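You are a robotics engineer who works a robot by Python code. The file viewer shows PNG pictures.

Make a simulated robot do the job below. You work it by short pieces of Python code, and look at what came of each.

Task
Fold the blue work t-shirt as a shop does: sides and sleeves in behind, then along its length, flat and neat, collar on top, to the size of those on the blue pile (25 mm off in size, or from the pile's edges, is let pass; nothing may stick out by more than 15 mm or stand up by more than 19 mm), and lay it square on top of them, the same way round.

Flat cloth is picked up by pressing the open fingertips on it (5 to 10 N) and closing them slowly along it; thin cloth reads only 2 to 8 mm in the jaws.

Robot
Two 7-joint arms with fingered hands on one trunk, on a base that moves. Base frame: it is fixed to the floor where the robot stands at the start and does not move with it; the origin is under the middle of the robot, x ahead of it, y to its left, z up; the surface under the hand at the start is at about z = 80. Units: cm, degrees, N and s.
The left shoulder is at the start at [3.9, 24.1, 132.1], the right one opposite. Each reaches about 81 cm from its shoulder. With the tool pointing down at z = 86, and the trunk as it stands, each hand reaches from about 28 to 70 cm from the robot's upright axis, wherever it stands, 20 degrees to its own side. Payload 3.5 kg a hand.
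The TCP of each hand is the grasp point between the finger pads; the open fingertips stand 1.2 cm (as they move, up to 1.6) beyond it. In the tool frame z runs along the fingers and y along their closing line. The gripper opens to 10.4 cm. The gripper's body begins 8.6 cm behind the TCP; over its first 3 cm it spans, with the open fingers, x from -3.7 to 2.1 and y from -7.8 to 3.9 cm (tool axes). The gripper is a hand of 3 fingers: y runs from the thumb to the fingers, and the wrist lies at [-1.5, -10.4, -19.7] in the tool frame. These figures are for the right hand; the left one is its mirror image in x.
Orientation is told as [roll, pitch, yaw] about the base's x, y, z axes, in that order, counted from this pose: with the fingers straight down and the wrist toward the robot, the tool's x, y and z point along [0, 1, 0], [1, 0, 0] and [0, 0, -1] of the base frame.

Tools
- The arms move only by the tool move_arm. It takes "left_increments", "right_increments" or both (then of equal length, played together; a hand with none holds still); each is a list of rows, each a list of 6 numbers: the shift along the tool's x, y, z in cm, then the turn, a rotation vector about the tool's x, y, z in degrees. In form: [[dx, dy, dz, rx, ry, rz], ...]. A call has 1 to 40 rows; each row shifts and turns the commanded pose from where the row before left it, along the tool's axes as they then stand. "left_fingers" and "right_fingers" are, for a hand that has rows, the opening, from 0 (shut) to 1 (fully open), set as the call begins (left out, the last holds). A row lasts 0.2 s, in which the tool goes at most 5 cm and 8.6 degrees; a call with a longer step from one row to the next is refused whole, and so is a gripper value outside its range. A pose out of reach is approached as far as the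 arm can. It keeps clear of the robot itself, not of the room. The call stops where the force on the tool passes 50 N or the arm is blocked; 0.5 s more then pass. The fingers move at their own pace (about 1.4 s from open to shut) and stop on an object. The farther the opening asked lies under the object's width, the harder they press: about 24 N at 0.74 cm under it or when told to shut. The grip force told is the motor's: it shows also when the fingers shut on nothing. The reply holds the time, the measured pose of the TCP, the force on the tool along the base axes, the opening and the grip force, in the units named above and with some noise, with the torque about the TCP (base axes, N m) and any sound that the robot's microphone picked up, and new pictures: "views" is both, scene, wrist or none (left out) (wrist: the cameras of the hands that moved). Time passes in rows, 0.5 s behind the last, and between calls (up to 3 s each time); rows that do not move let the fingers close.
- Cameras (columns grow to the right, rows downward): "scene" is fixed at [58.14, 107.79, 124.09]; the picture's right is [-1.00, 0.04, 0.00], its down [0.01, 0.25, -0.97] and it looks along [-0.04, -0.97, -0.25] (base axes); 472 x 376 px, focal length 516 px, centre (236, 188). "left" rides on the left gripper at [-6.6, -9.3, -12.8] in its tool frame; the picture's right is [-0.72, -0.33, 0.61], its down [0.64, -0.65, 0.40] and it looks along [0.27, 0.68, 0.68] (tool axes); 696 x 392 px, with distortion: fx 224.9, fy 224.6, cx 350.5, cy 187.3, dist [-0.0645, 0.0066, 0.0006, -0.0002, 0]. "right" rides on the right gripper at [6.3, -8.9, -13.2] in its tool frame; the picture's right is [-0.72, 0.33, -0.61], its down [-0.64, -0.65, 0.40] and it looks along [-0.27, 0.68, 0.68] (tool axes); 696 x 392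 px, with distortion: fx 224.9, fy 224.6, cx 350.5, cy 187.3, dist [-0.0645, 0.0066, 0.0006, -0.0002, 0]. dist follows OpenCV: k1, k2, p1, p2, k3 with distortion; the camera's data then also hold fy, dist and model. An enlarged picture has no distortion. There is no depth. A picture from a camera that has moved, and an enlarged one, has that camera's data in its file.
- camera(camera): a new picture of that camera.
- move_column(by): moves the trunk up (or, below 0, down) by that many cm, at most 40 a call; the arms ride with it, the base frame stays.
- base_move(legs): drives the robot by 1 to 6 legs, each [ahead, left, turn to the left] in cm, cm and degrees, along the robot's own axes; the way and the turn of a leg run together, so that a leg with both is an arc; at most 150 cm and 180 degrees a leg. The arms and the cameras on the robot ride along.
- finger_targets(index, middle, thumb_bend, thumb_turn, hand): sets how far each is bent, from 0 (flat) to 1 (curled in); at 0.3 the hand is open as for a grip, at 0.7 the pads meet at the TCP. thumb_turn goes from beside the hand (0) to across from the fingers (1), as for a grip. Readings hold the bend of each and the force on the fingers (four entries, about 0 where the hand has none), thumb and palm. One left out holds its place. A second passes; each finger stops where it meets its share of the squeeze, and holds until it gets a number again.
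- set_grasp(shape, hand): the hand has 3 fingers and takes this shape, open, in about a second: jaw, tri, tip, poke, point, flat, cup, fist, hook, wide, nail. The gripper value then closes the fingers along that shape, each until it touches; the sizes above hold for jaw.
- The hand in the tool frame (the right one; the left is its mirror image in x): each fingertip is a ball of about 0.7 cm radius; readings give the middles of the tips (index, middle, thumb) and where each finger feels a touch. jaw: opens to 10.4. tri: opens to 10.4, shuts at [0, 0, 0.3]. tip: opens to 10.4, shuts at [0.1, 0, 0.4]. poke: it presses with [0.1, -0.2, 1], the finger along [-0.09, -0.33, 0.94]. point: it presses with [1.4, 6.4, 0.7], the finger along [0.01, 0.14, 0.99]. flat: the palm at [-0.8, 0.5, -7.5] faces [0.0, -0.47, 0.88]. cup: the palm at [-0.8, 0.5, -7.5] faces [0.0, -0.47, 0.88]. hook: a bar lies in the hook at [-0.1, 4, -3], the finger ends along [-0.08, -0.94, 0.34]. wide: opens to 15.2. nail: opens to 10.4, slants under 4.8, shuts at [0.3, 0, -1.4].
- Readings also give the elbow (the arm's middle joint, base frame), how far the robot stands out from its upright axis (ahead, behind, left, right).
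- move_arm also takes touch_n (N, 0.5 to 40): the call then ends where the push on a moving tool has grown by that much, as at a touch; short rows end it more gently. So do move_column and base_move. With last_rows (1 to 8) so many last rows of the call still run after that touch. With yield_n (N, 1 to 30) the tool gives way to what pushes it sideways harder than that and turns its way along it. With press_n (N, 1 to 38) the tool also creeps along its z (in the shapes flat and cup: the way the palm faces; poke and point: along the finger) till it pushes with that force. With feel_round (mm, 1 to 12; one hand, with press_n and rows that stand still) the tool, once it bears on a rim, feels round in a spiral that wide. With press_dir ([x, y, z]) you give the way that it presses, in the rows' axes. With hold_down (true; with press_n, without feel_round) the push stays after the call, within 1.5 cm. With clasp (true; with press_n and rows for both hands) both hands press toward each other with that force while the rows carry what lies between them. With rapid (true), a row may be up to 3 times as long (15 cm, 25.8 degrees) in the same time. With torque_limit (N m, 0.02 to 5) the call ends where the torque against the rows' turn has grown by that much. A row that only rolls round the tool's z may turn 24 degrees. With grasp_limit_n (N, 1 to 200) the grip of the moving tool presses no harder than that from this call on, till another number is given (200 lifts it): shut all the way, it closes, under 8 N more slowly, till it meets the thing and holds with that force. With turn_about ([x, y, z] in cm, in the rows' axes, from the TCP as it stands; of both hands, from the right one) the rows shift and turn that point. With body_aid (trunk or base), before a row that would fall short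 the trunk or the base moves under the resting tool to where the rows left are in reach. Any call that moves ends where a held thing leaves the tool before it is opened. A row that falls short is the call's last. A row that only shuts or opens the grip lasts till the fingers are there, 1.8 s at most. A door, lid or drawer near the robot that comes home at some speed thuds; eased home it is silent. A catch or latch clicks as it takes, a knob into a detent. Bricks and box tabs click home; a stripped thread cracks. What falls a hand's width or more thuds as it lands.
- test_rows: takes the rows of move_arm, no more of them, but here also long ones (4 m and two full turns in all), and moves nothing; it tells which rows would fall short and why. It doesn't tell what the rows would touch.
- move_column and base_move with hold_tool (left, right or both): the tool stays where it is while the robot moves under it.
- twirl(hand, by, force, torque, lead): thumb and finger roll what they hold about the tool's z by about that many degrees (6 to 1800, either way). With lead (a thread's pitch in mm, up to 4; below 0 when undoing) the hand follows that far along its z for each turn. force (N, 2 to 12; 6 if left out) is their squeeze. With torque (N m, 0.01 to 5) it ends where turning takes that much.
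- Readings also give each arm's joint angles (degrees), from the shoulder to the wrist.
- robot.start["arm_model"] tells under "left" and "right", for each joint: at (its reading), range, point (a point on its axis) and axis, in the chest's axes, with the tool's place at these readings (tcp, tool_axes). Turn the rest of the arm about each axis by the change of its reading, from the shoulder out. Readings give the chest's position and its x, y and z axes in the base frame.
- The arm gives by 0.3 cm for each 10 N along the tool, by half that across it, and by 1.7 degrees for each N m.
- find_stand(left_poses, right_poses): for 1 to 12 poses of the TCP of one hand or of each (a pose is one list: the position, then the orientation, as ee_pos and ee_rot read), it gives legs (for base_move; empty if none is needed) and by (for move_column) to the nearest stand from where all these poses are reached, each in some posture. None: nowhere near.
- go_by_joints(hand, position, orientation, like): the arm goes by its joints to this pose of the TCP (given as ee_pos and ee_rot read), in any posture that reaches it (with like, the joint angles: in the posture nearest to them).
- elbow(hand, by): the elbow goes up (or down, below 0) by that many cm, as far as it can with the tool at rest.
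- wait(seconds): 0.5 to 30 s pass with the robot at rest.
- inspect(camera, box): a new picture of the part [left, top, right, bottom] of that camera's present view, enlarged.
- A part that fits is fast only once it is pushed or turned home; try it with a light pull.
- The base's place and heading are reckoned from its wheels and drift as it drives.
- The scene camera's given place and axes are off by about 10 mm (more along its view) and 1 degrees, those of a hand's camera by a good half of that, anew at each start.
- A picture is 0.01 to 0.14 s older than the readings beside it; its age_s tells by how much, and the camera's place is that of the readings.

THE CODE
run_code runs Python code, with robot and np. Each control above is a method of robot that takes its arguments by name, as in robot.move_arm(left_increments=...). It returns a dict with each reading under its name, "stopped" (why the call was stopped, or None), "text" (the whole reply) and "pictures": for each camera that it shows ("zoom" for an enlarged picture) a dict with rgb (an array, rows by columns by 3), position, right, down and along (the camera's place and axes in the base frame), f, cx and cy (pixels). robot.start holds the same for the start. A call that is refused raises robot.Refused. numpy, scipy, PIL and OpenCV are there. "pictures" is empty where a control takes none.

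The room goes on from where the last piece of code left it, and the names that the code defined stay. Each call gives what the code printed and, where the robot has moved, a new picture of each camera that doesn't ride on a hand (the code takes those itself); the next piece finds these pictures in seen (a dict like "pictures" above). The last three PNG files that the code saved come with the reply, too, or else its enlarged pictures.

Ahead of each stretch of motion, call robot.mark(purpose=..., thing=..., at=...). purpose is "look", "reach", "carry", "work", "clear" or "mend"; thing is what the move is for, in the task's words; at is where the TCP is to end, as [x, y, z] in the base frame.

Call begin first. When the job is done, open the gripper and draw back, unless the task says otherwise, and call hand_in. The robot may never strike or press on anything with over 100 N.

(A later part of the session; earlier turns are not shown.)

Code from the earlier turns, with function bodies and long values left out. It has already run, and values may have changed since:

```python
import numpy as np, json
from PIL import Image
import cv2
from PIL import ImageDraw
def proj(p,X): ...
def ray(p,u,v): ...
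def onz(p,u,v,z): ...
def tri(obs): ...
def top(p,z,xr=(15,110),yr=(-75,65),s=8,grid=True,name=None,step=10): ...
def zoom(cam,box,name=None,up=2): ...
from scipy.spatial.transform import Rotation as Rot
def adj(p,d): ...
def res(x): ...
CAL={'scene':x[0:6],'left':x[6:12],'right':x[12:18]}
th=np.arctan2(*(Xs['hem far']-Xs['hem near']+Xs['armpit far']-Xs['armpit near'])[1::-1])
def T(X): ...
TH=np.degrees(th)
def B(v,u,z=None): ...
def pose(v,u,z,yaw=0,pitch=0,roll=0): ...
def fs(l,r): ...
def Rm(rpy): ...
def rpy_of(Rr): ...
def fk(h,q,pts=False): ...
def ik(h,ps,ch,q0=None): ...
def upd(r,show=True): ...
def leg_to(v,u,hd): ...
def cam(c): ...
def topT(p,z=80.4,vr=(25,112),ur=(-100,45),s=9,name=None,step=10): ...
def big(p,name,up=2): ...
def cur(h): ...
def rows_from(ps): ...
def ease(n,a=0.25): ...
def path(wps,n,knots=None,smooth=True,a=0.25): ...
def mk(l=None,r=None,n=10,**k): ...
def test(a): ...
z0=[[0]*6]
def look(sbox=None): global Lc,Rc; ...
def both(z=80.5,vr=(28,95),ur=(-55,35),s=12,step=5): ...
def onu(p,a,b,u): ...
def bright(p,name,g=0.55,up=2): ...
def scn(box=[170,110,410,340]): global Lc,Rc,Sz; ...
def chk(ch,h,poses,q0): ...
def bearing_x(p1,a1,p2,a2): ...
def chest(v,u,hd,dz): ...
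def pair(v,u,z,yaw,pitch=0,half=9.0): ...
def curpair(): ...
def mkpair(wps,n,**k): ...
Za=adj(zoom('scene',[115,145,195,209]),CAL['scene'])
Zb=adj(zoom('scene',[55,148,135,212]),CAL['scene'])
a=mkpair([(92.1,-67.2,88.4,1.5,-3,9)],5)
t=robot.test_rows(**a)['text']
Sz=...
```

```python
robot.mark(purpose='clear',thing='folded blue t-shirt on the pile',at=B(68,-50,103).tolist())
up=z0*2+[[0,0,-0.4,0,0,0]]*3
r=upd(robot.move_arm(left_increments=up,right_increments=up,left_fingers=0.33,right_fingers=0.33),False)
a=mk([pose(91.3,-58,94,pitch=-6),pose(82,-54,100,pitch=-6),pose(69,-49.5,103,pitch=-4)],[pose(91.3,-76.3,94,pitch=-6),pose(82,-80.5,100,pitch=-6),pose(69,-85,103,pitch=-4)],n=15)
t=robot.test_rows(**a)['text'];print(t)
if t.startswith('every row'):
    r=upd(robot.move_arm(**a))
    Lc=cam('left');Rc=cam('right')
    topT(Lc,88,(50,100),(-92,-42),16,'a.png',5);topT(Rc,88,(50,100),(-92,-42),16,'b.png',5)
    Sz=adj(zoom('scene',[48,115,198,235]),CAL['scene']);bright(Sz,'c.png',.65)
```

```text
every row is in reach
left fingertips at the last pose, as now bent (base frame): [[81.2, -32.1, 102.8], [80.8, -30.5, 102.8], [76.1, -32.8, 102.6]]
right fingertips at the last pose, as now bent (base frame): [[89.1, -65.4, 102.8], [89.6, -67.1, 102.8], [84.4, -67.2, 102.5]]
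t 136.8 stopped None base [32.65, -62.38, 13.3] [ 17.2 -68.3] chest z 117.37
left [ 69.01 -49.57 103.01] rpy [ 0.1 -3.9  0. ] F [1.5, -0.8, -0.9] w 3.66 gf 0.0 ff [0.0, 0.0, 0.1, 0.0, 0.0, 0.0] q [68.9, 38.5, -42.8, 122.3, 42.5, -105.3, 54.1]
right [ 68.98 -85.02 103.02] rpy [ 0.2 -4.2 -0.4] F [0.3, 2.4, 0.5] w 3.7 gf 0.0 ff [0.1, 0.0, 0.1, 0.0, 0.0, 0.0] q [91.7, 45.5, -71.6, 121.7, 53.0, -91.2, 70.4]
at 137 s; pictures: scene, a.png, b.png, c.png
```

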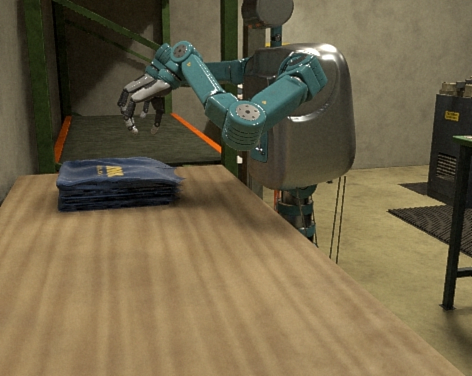

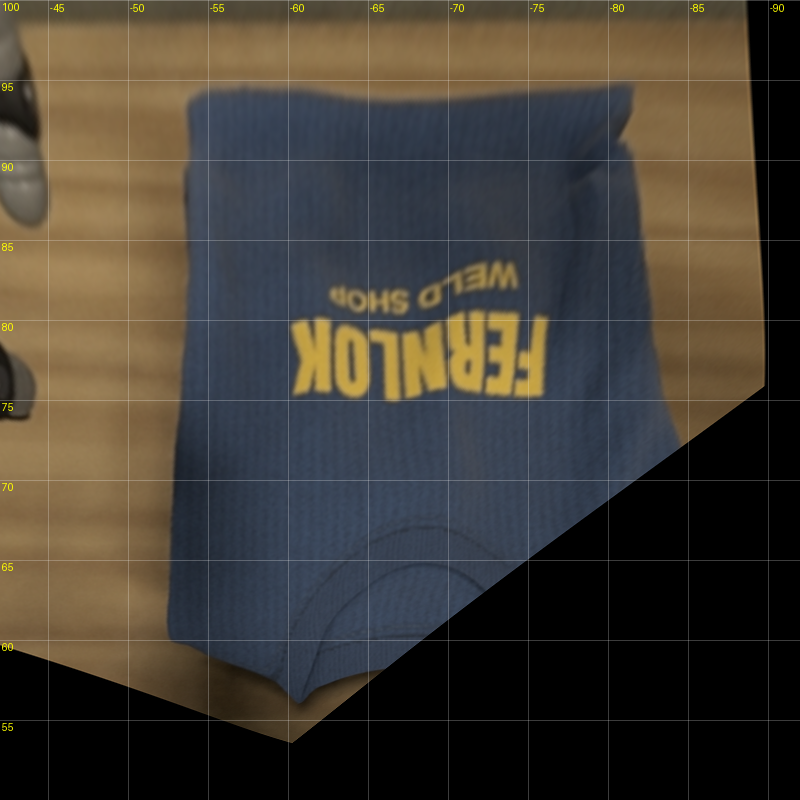

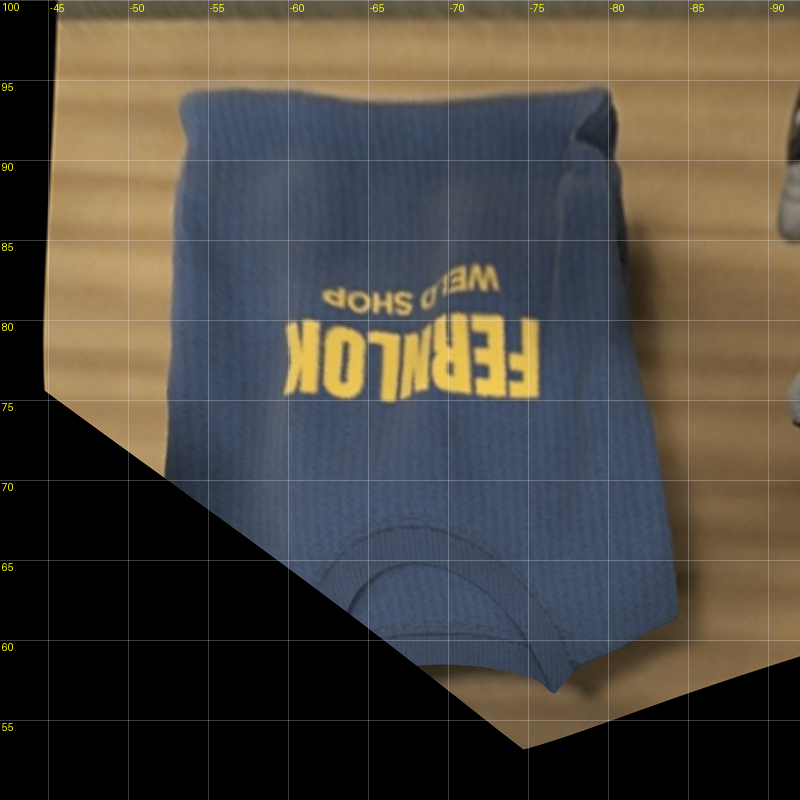

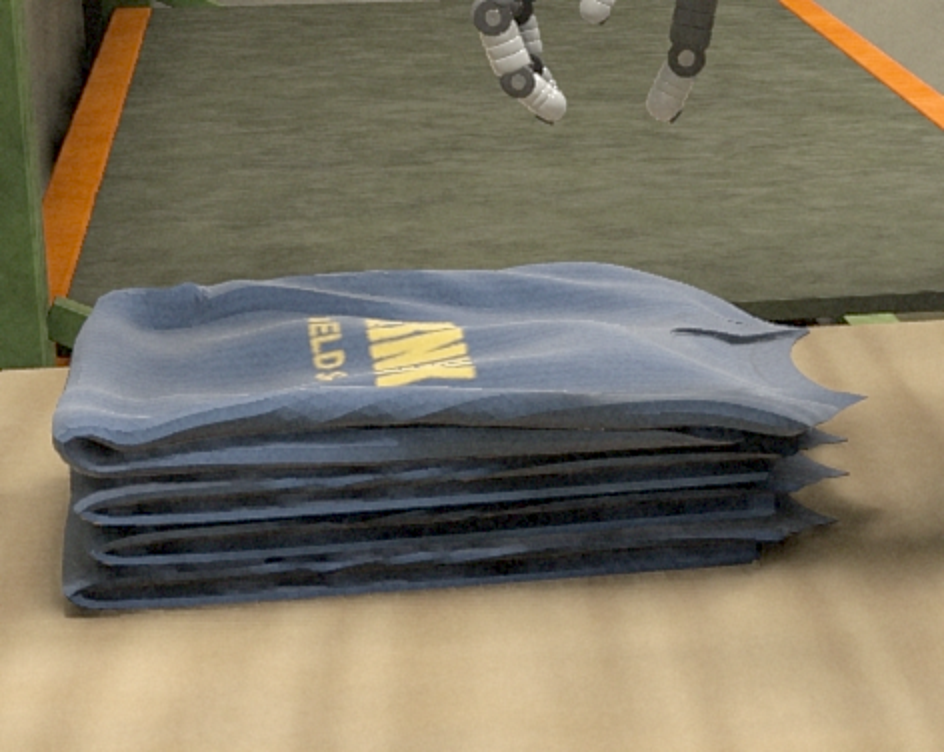

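```python
from scipy import ndimage as ndi
def zbox(c,cam_,vr,ur,z=88,m=6):
    pp=proj(cam_,np.array([B(v,u,z) for v in vr for u in ur]))
    return [int(max(0,np.nanmin(pp[:,0])-m)),int(max(0,np.nanmin(pp[:,1])-m)),int(min(696,np.nanmax(pp[:,0])+m)),int(min(392,np.nanmax(pp[:,1])+m))]
def sample(p,V,U,z):
    uv=proj(p,np.stack([V*np.cos(th)-U*np.sin(th),V*np.sin(th)+U*np.cos(th),np.zeros_like(V)+z],-1))
    uv=np.nan_to_num(uv,nan=-10).astype(np.float32); h,w=p['rgb'].shape[:2]
    ok=(uv[...,0]>1)&(uv[...,0]<w-1)&(uv[...,1]>1)&(uv[...,1]<h-1)
    return cv2.remap(p['rgb'],uv[...,0]-.5,uv[...,1]-.5,cv2.INTER_LINEAR).astype(float),ok
def tiles(c,cam_,vr,ur,z=88,nv=3,nu=2):
    out=[]; vs=np.linspace(*vr,nv+1); us=np.linspace(*ur,nu+1)
    for i in range(nv):
        for j in range(nu):
            b=zbox(c,cam_,(vs[i]-2,vs[i+1]+2),(us[j]-3,us[j+1]+3),z,2)
            if b[2]-b[0]>15 and b[3]-b[1]>15: out.append((adj(zoom(c,b),CAL[c]),(vs[i],vs[i+1],us[j],us[j+1])))
    return out
def mosaic(ts,V,U,z):
    im=np.zeros(V.shape+(3,)); OK=np.zeros(V.shape,bool)
    for p,(v0,v1,u0,u1) in ts:
        m=(V>=v0)&(V<=v1)&(U>=u0)&(U<=u1)
        if not m.any(): continue
        ii,jj=np.where(m); sl=(slice(ii.min(),ii.max()+1),slice(jj.min(),jj.max()+1))
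        a,ok=sample(p,V[sl],U[sl],z[sl] if np.ndim(z) else z); im[sl]=a; OK[sl]=ok
    return im,OK
def stereo(tl,tr,vr,ur,zs,s=12,win=0.9):
    V,U=np.meshgrid(np.arange(vr[1],vr[0],-1/s),np.arange(ur[1],ur[0],-1/s),indexing='ij'); C=[]
    for z in zs:
        F=[]
        for ts in (tl,tr):
            im,ok=mosaic(ts,V,U,z); g=np.log(im.mean(2)+5); g=ndi.gaussian_filter(g,0.8)-ndi.gaussian_filter(g,5)
            g=g/np.sqrt(ndi.gaussian_filter(g*g,6)+1e-6); F.append(g*ndi.binary_erosion(ok,iterations=6))
        C.append(ndi.gaussian_filter(F[0]*F[1],win*s))
    C=np.array(C); return V,U,zs[C.argmax(0)],C.max(0)
def showH(V,U,H,Q,name,lo=85,hi=91,thr=0.12,step=2):
    im=cv2.applyColorMap((np.clip((H-lo)/(hi-lo),0,1)*255).astype(np.uint8),cv2.COLORMAP_TURBO)[...,::-1].copy(); im[Q<thr]=60
    im=Image.fromarray(im).resize((im.shape[1]*2,im.shape[0]*2),Image.NEAREST); d=ImageDraw.Draw(im)
    s=1/abs(V[1,0]-V[0,0])
    for i in range(int(s),V.shape[0],int(step*s)):
        d.text((0,2*i-5),'%.0f'%V[i,0],fill='white')
        for j in range(int(2*s),V.shape[1],int(step*s)):
            if Q[i,j]>thr: d.text((2*j-10,2*i-5),'%.1f'%H[i,j],fill='black')
    for j in range(int(2*s),V.shape[1],int(step*s)): d.text((2*j-8,0),'%.0f'%U[0,j],fill='white')
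    im.save(name)
vr,ur=(54,97),(-88,-49)
tl=tiles('left',Lc,vr,ur);tr=tiles('right',Rc,vr,ur)
V,U,H,Q=stereo(tl,tr,vr,ur,np.arange(85,92,0.1)); showH(V,U,H,Q,'a.png')
Image.fromarray((255*(mosaic(tr,V,U,88.)[0]/255)**.7).astype(np.uint8)).resize((V.shape[1]*2,V.shape[0]*2)).save('b.png')
Image.fromarray((255*(mosaic(tl,V,U,88.)[0]/255)**.7).astype(np.uint8)).resize((V.shape[1]*2,V.shape[0]*2)).save('c.png')
```

```text
at 137 s; pictures: a.png, b.png, c.png
```

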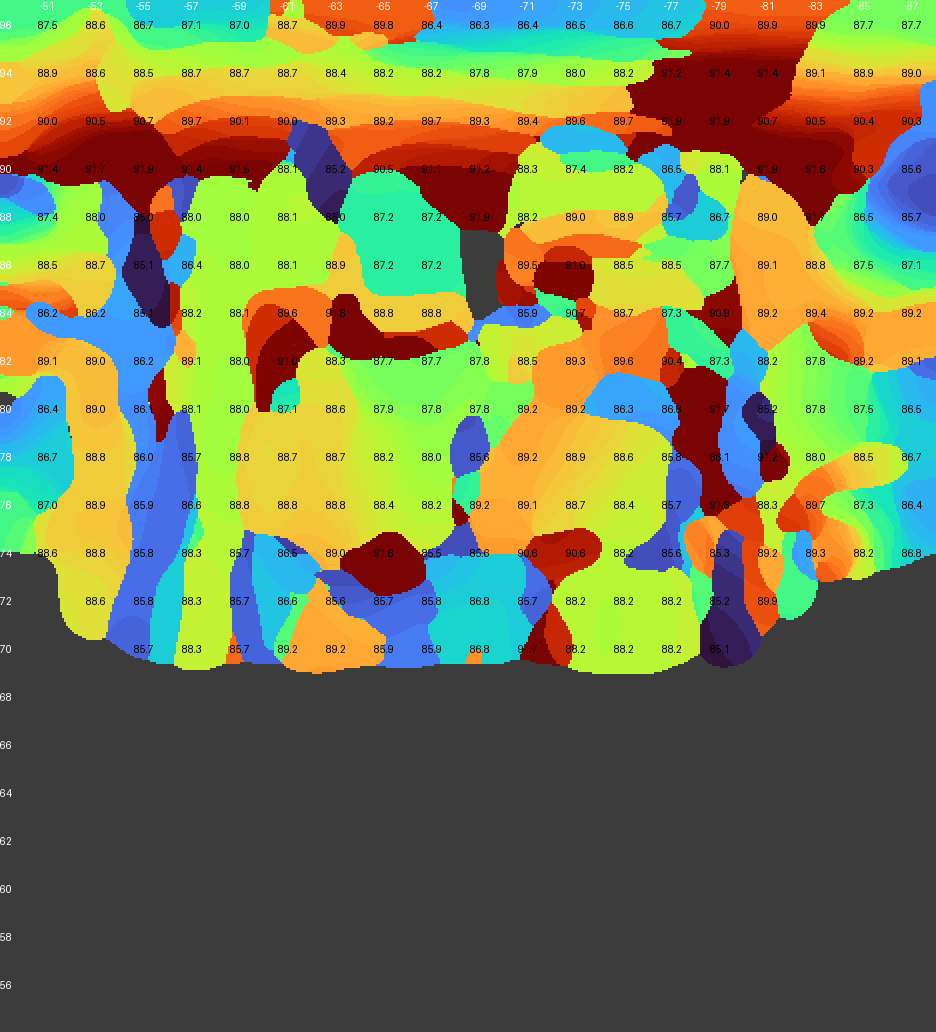

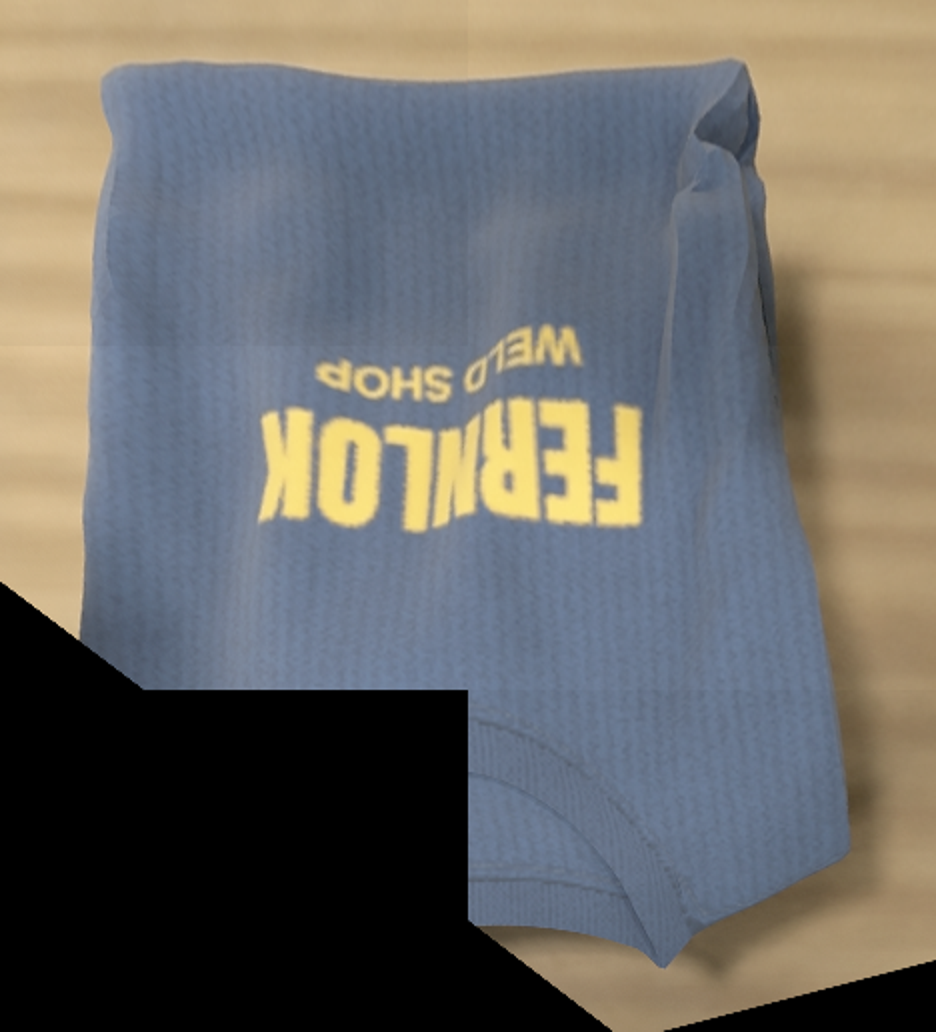

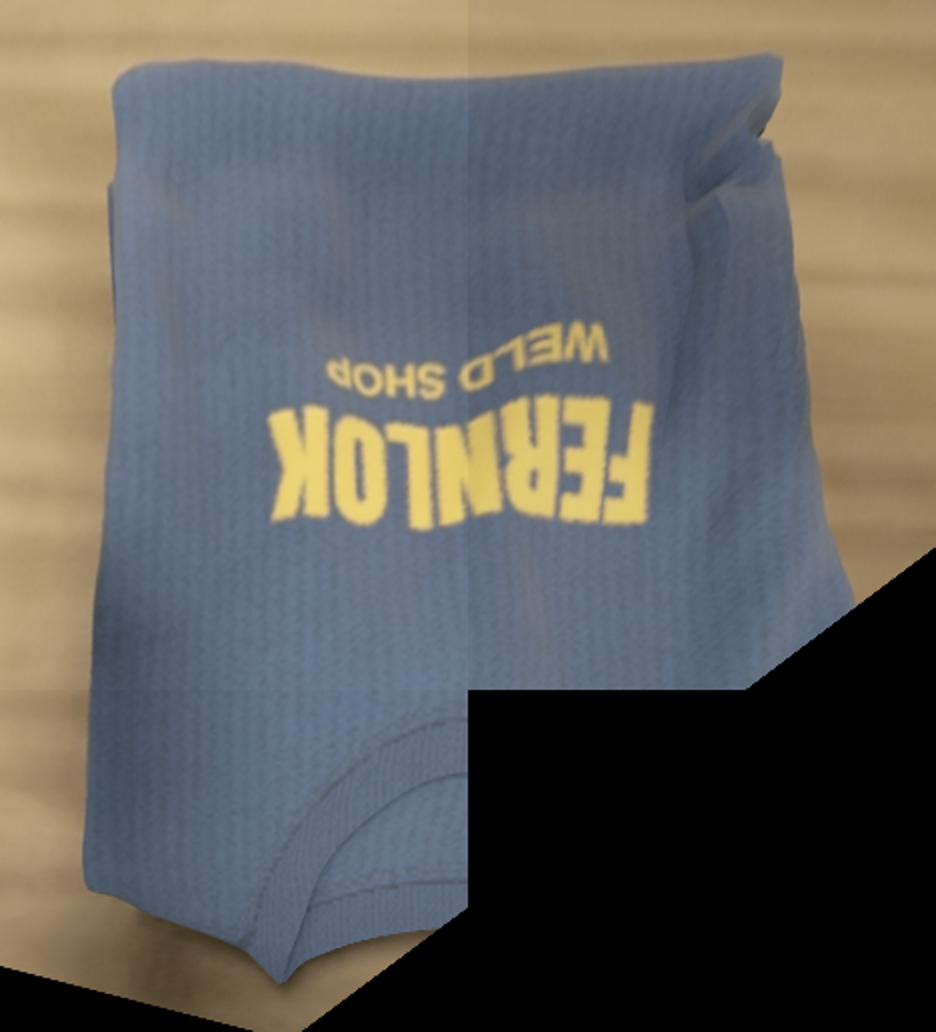

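```python
robot.mark(purpose='mend',thing='folded blue t-shirt, press the left side fold flat',at=B(82,-55.3,87).tolist())
Zb0=adj(zoom('scene',[55,148,135,212]),CAL['scene']);bright(Zb0,'a.png',.6)
a=mk([pose(78,-54,96,pitch=-2),pose(82,-55.3,90.8,pitch=0)],None,n=9)
t=robot.test_rows(**a)['text'];print(t)
r=upd(robot.move_arm(**a),False)
r=upd(robot.move_arm(left_increments=[[0,0,0.5,0,0,0]]*12,touch_n=4),False); print(T(r['left_ee_pos']),r['left_ft_force'],r['stopped'])
r=upd(robot.move_arm(left_increments=z0*4,press_n=10),False); print(T(r['left_ee_pos']),r['left_ft_force'])
Zb1=adj(zoom('scene',[55,148,135,212]),CAL['scene']);bright(Zb1,'b.png',.6)
a=mk([pose(82,-55.3,93.5,pitch=0)],None,n=5)
r=upd(robot.move_arm(**a),False)
Zb2=adj(zoom('scene',[55,148,135,212]),CAL['scene']);bright(Zb2,'c.png',.6)
```

```text
every row is in reach
left fingertips at the last pose, as now bent (base frame): [[95.2, -34.7, 90.4], [94.8, -33.0, 90.4], [90.1, -35.3, 90.5]]
[ 82.02768781 -55.35523131  87.91      ] [0.6, -0.2, 2.5] stopped in row 8 (left hand): the force on the tool changed by as much as was asked; the commanded pose now lies on the row's line, as far along as the tool got
[ 82.0374131  -55.35755913  87.75      ] [0.3, 0.0, 8.9]
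at 144 s; pictures: scene, a.png, b.png, c.png
```

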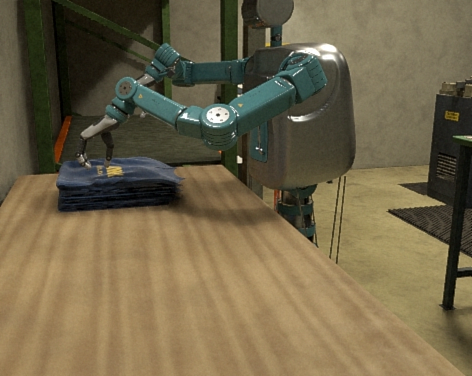

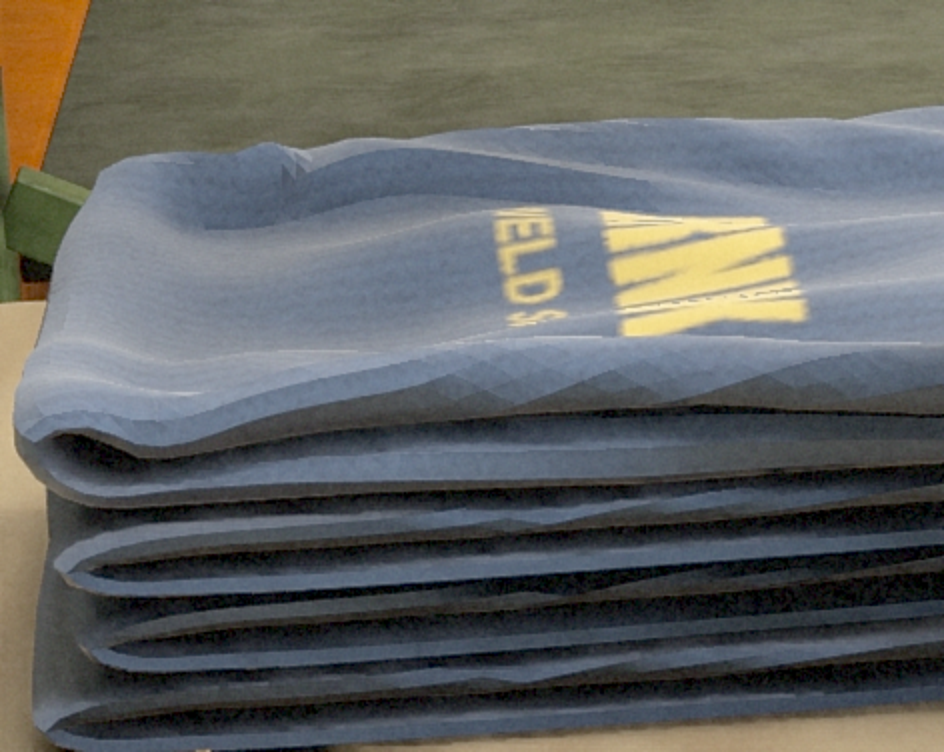

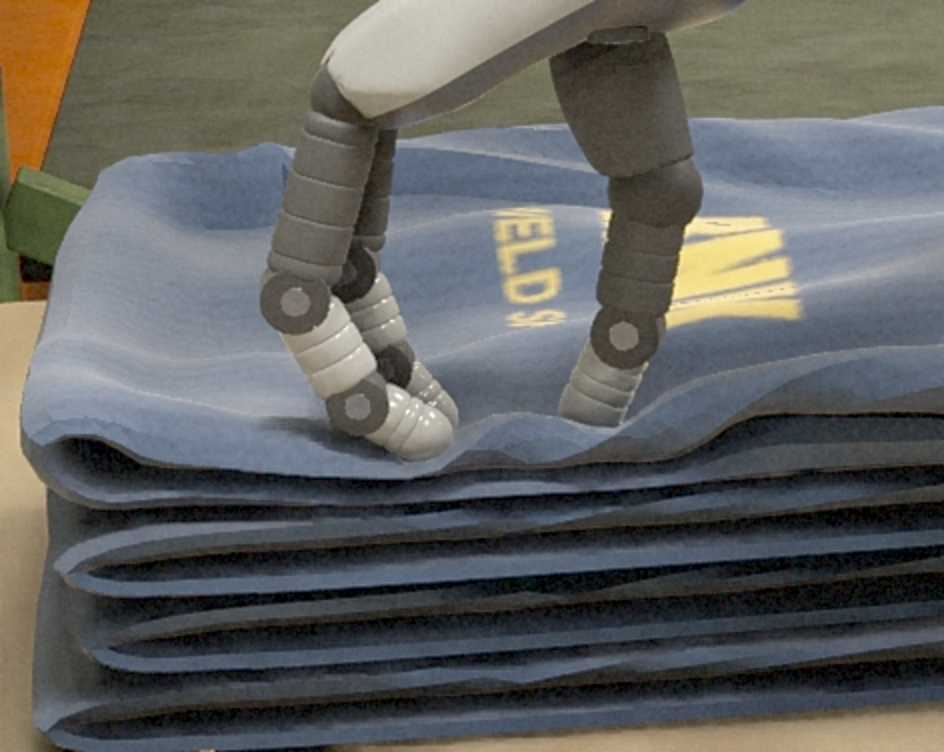

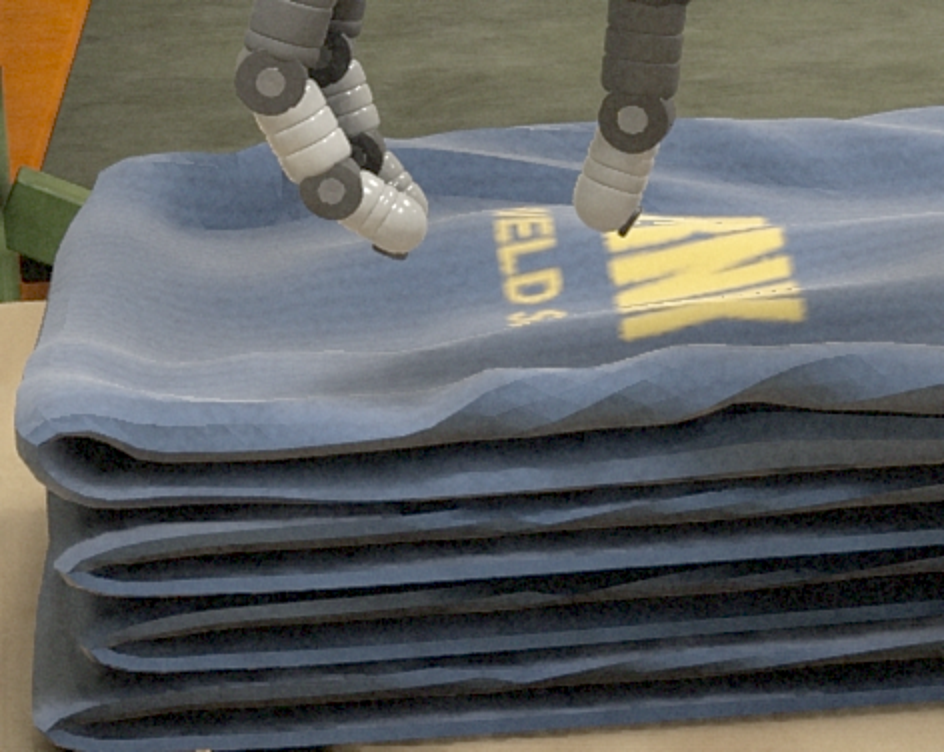

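```python
def chest(v,u,hd,dz):
    Rz=Rot.from_euler('z',TH+hd,degrees=True).as_matrix()
    tilt=np.interp(dz,[-25,-14.7,-6,0,8,20],[12,8.83,4.93,3.05,1.36,0])
    return B(v,u,0)+Rz@np.array([0.3+0.57*tilt,-0.07,132.25+dz]), Rz@Rot.from_euler('y',tilt,degrees=True).as_matrix()
def chk2(st,seq):
    ch=chest(*st)
    for i,h in enumerate(['left','right']):
        o,q=chk(ch,h,[pair(*w)[i] for w in seq],[30,25,-35,100,20,-70,40]); print('  ',st,h,o)
chk2((2,-68.4,0,-15),[(52,-68.4,90,0,-40,11),(57.7,-68.4,85.2,0,-40,11),(62,-68.4,110,0,-40,11)])
chk2((2,-68.4,0,25),[(62,-68.4,152,0,-40,11)])
for hd in (30,45):
    chk2((15,10,hd,33),[(51,38,150,90,-30,11),(51,25,138,90,-30,11)])
    chk2((15,-62,hd,-8),[(51,-25,95,90,-25,11),(51,-35,84,90,-25,11)])
```

```text
   (2, -68.4, 0, -15) left [(0.0, 127, -65, [15, -35, 89]), (0.0, 110, -54, [17, -37, 89]), (0.0, 120, -87, [32, -40, 98])]
   (2, -68.4, 0, -15) right [(0.0, 127, -65, [15, -101, 89]), (0.0, 110, -54, [17, -100, 89]), (0.0, 120, -87, [32, -97, 98])]
   (2, -68.4, 0, 25) left [(0.0, 107, -81, [30, -38, 142])]
   (2, -68.4, 0, 25) right [(0.0, 107, -81, [30, -99, 142])]
   (15, 10, 30, 33) left [(2.1, 118, -113, [19, 25, 139]), (4.3, 101, -113, [11, 20, 138])]
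   (15, 10, 30, 33) right [(0.0, 90, -61, [53, -2, 148]), (0.0, 102, -56, [47, -15, 141])]
   (15, -62, 30, -8) left [(0.0, 118, -113, [15, -38, 95]), (0.0, 96, -110, [12, -44, 95])]
   (15, -62, 30, -8) right [(0.0, 68, -44, [52, -68, 105]), (0.0, 75, -38, [50, -77, 100])]
   (15, 10, 45, 33) left [(3.4, 110, -113, [16, 26, 140]), (4.7, 95, -113, [10, 19, 138])]
   (15, 10, 45, 33) right [(0.0, 108, -59, [58, -4, 147]), (0.0, 116, -42, [52, -19, 145])]
   (15, -62, 45, -8) left [(0.0, 105, -113, [14, -38, 96]), (0.0, 85, -109, [12, -45, 96])]
   (15, -62, 45, -8) right [(0.0, 89, -44, [57, -70, 103]), (0.0, 92, -27, [56, -79, 101])]
at 144 s; pictures: none, as the robot has not moved
```

```python
robot.mark(purpose='mend',thing='blue work t-shirt, take it by the shoulders to refold it',at=B(57,-57.5,86).tolist())
r=upd(robot.base_move(legs=[[-15,0,0]]),False)
a=mk([pose(58,-57,94,pitch=-20),pose(52.5,-57.4,90.5,pitch=-40)],[pose(52.5,-82,96,pitch=-22),pose(52.5,-79.4,90.5,pitch=-40)],n=11,knots=[0,.55,1])
t=robot.test_rows(**a)['text'];print(t)
if t.startswith('every row'):
    r=upd(robot.move_arm(**a,left_fingers=0.5,right_fingers=0.5))
    Lc=cam('left');Rc=cam('right');bright(Lc,'a.png',.6);bright(Rc,'b.png',.6)
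    Sz=adj(zoom('scene',[110,115,260,235]),CAL['scene']);bright(Sz,'c.png',.65)
```

```text
every row is in reach
left fingertips at the last pose, as now bent (base frame): [[66.6, -43.7, 91.7], [66.2, -42.1, 91.7], [62.8, -44.0, 88.7]]
right fingertips at the last pose, as now bent (base frame): [[71.5, -63.9, 91.7], [71.9, -65.6, 91.8], [67.8, -65.4, 88.6]]
t 148.6 stopped None base [18.8, -65.78, 13.4] [  3.  -68.3] chest z 117.34
left [ 52.54 -57.38  90.54] rpy [  0.2 -39.8  -0.3] F [0.8, 0.8, -0.8] w 5.14 gf 0.0 ff [0.1, 0.0, 0.1, 0.1, 0.0, 0.1] q [41.6, 35.3, -71.2, 128.3, -32.0, -83.0, 76.2]
right [ 52.54 -79.4   90.46] rpy [ -0.1 -39.8   0.2] F [0.7, -1.3, 1.6] w 5.14 gf 0.0 ff [0.1, 0.0, 0.1, 0.0, 0.1, 0.1] q [66.9, 38.1, -98.3, 128.5, -23.9, -92.6, 95.8]
at 149 s; pictures: scene, a.png, b.png, c.png
```

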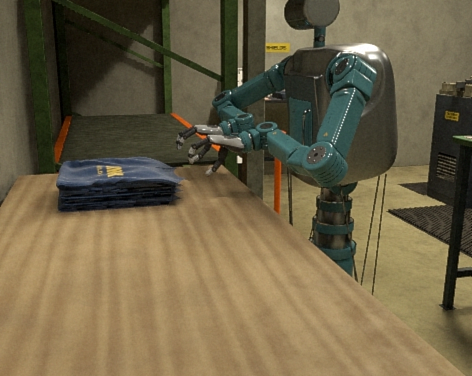

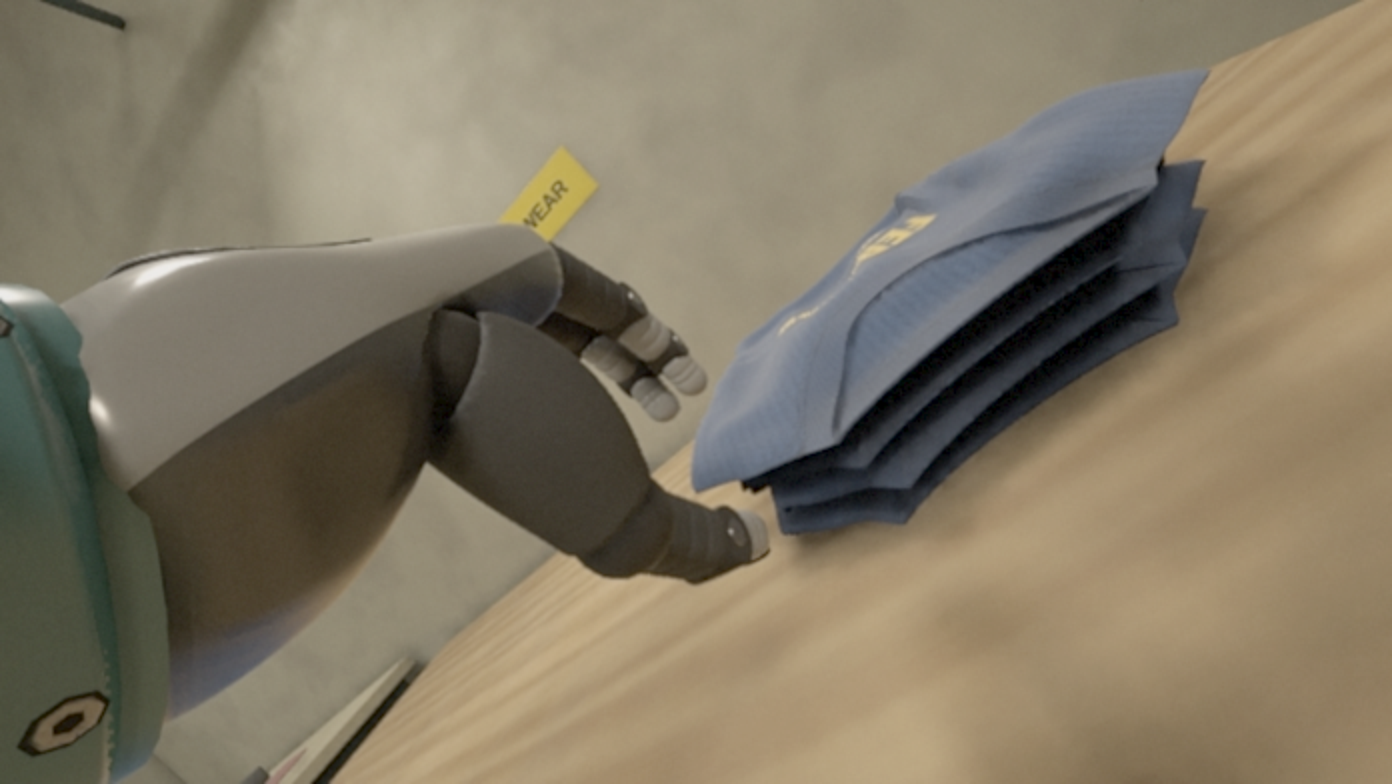

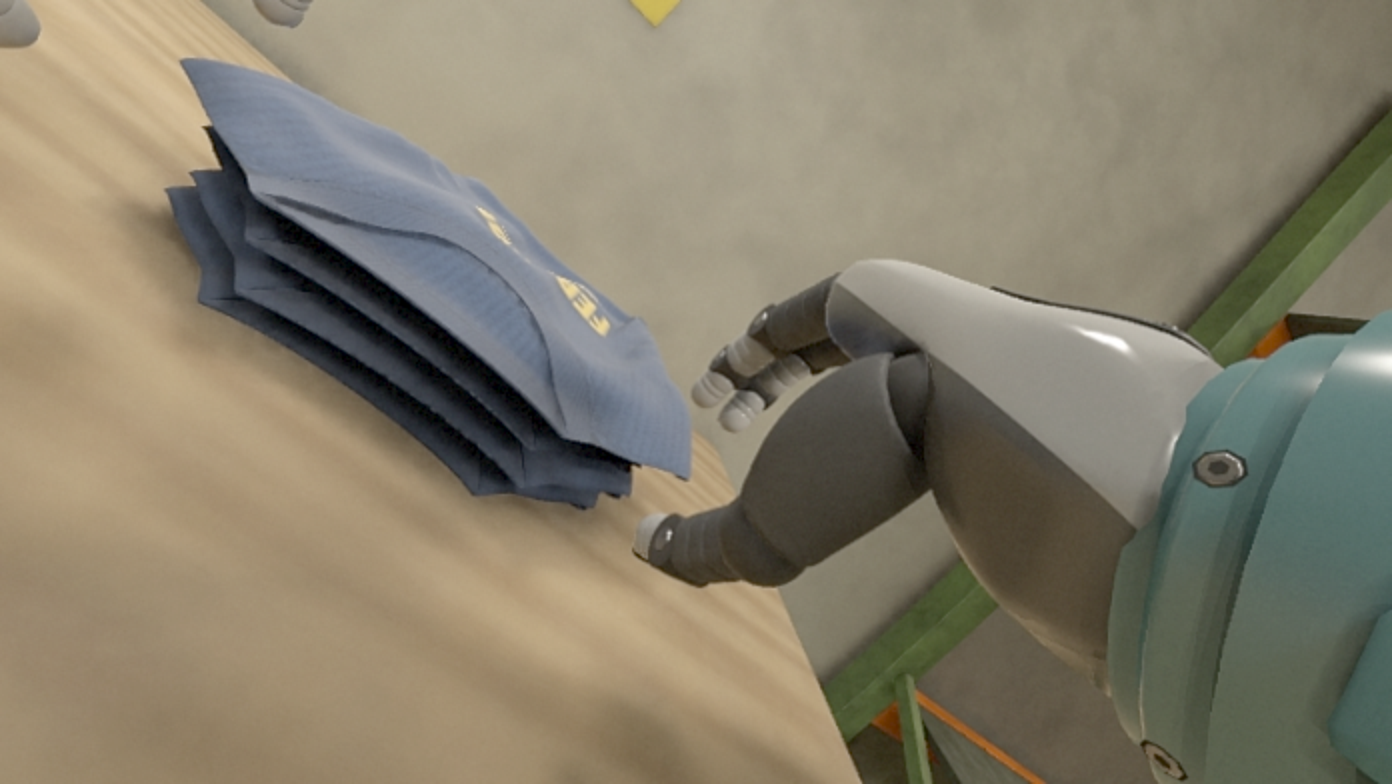

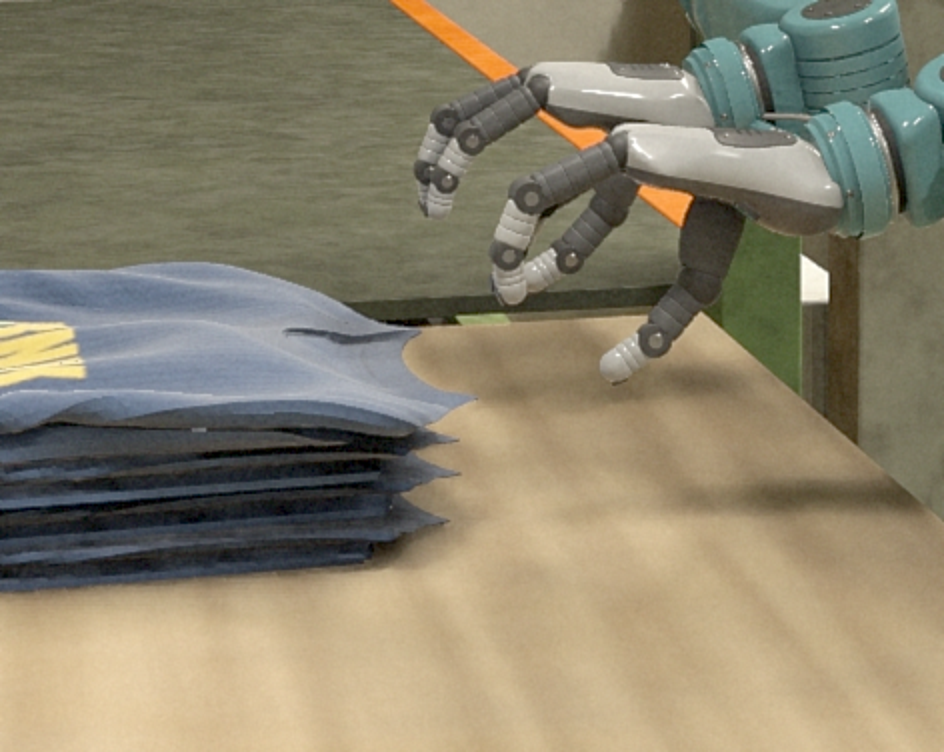

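```python
for n,o in {'our corner L':[(Lc,696,490),(Rc,181,59)],'our corner R':[(Lc,1209,70),(Rc,688,480)],'our tip L':[(Lc,835,445),(Rc,250,192)],'our tip R':[(Lc,1157,185),(Rc,563,437)],'pile corner L':[(Lc,742,484),(Rc,204,127)],'pile corner R':[(Lc,1203,161),(Rc,631,467)],'pile tip L':[(Lc,866,467),(Rc,246,243)],'bottom tip L':[(Lc,906,524),(Rc,199,301)],'bottom tip R':[(Lc,1177,323),(Rc,472,493)]}.items():
    X,e=tri([(p,a_/2,b_/2) for p,a_,b_ in o]); print(n,T(X).round(1),e)
Za=adj(zoom('right',[80,20,200,120]),CAL['right']);bright(Za,'a.png',.45)
Zb=adj(zoom('left',[500,20,620,150]),CAL['left']);bright(Zb,'b.png',.45)
```

```text
our corner L [ 60.8 -52.3  87.3] [[0.3, 0.4], [0.5, -0.4]]
our corner R [ 61.1 -84.2  87.3] [[1.1, 0.9], [0.6, -0.8]]
our tip L [ 56.3 -60.8  86.4] [[0.2, 0.3], [0.4, -0.3]]
our tip R [ 55.9 -76.2  86.7] [[1.1, 0.9], [0.7, -0.9]]
pile corner L [ 61.1 -54.5  85.6] [[1.3, 1.6], [2.0, -1.7]]
pile corner R [ 59.5 -80.5  85.6] [[-4.5, -5.3], [-3.9, 3.8]]
pile tip L [ 57.6 -61.   84. ] [[0.4, 0.5], [0.5, -0.4]]
bottom tip L [ 57.9 -60.5  80.3] [[-0.2, -0.3], [-0.4, 0.3]]
bottom tip R [ 57.6 -75.   80.8] [[0.1, 0.1], [0.1, -0.1]]
at 149 s; pictures: a.png, b.png
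```

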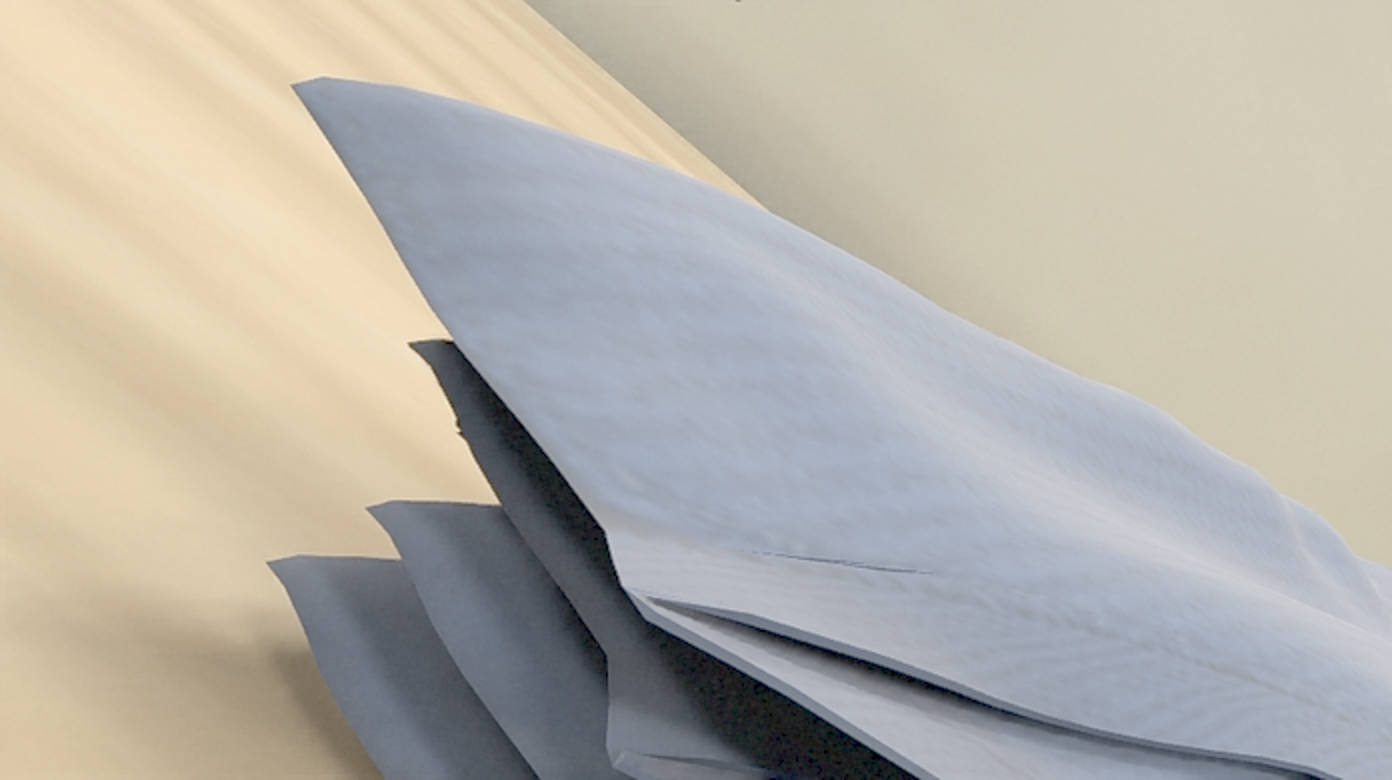

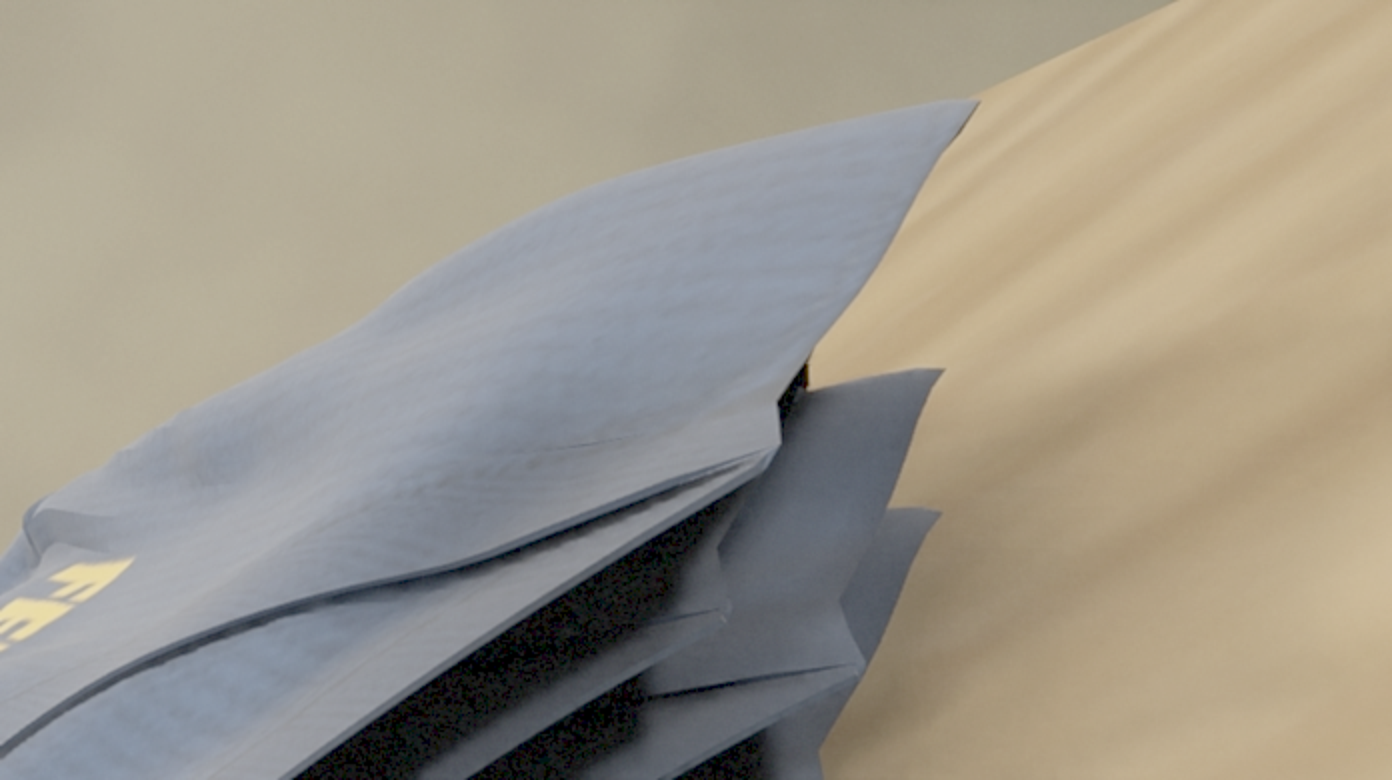

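```python
print(cur('left'),cur('right'))
```

```text
[64.45, -43.57, 90.54, 0.2, -39.8, 13.2] [69.58, -64.99, 90.46, -0.1, -39.8, 13.7]
at 149 s; pictures: none, as the robot has not moved
```

```python
Lc=cam('left');Rc=cam('right');bright(Lc,'a.png',.7);bright(Rc,'b.png',.7)
Sz=adj(zoom('scene',[48,115,198,235]),CAL['scene']);bright(Sz,'c.png',.7)
```

```text
at 149 s; pictures: a.png, b.png, c.png
```

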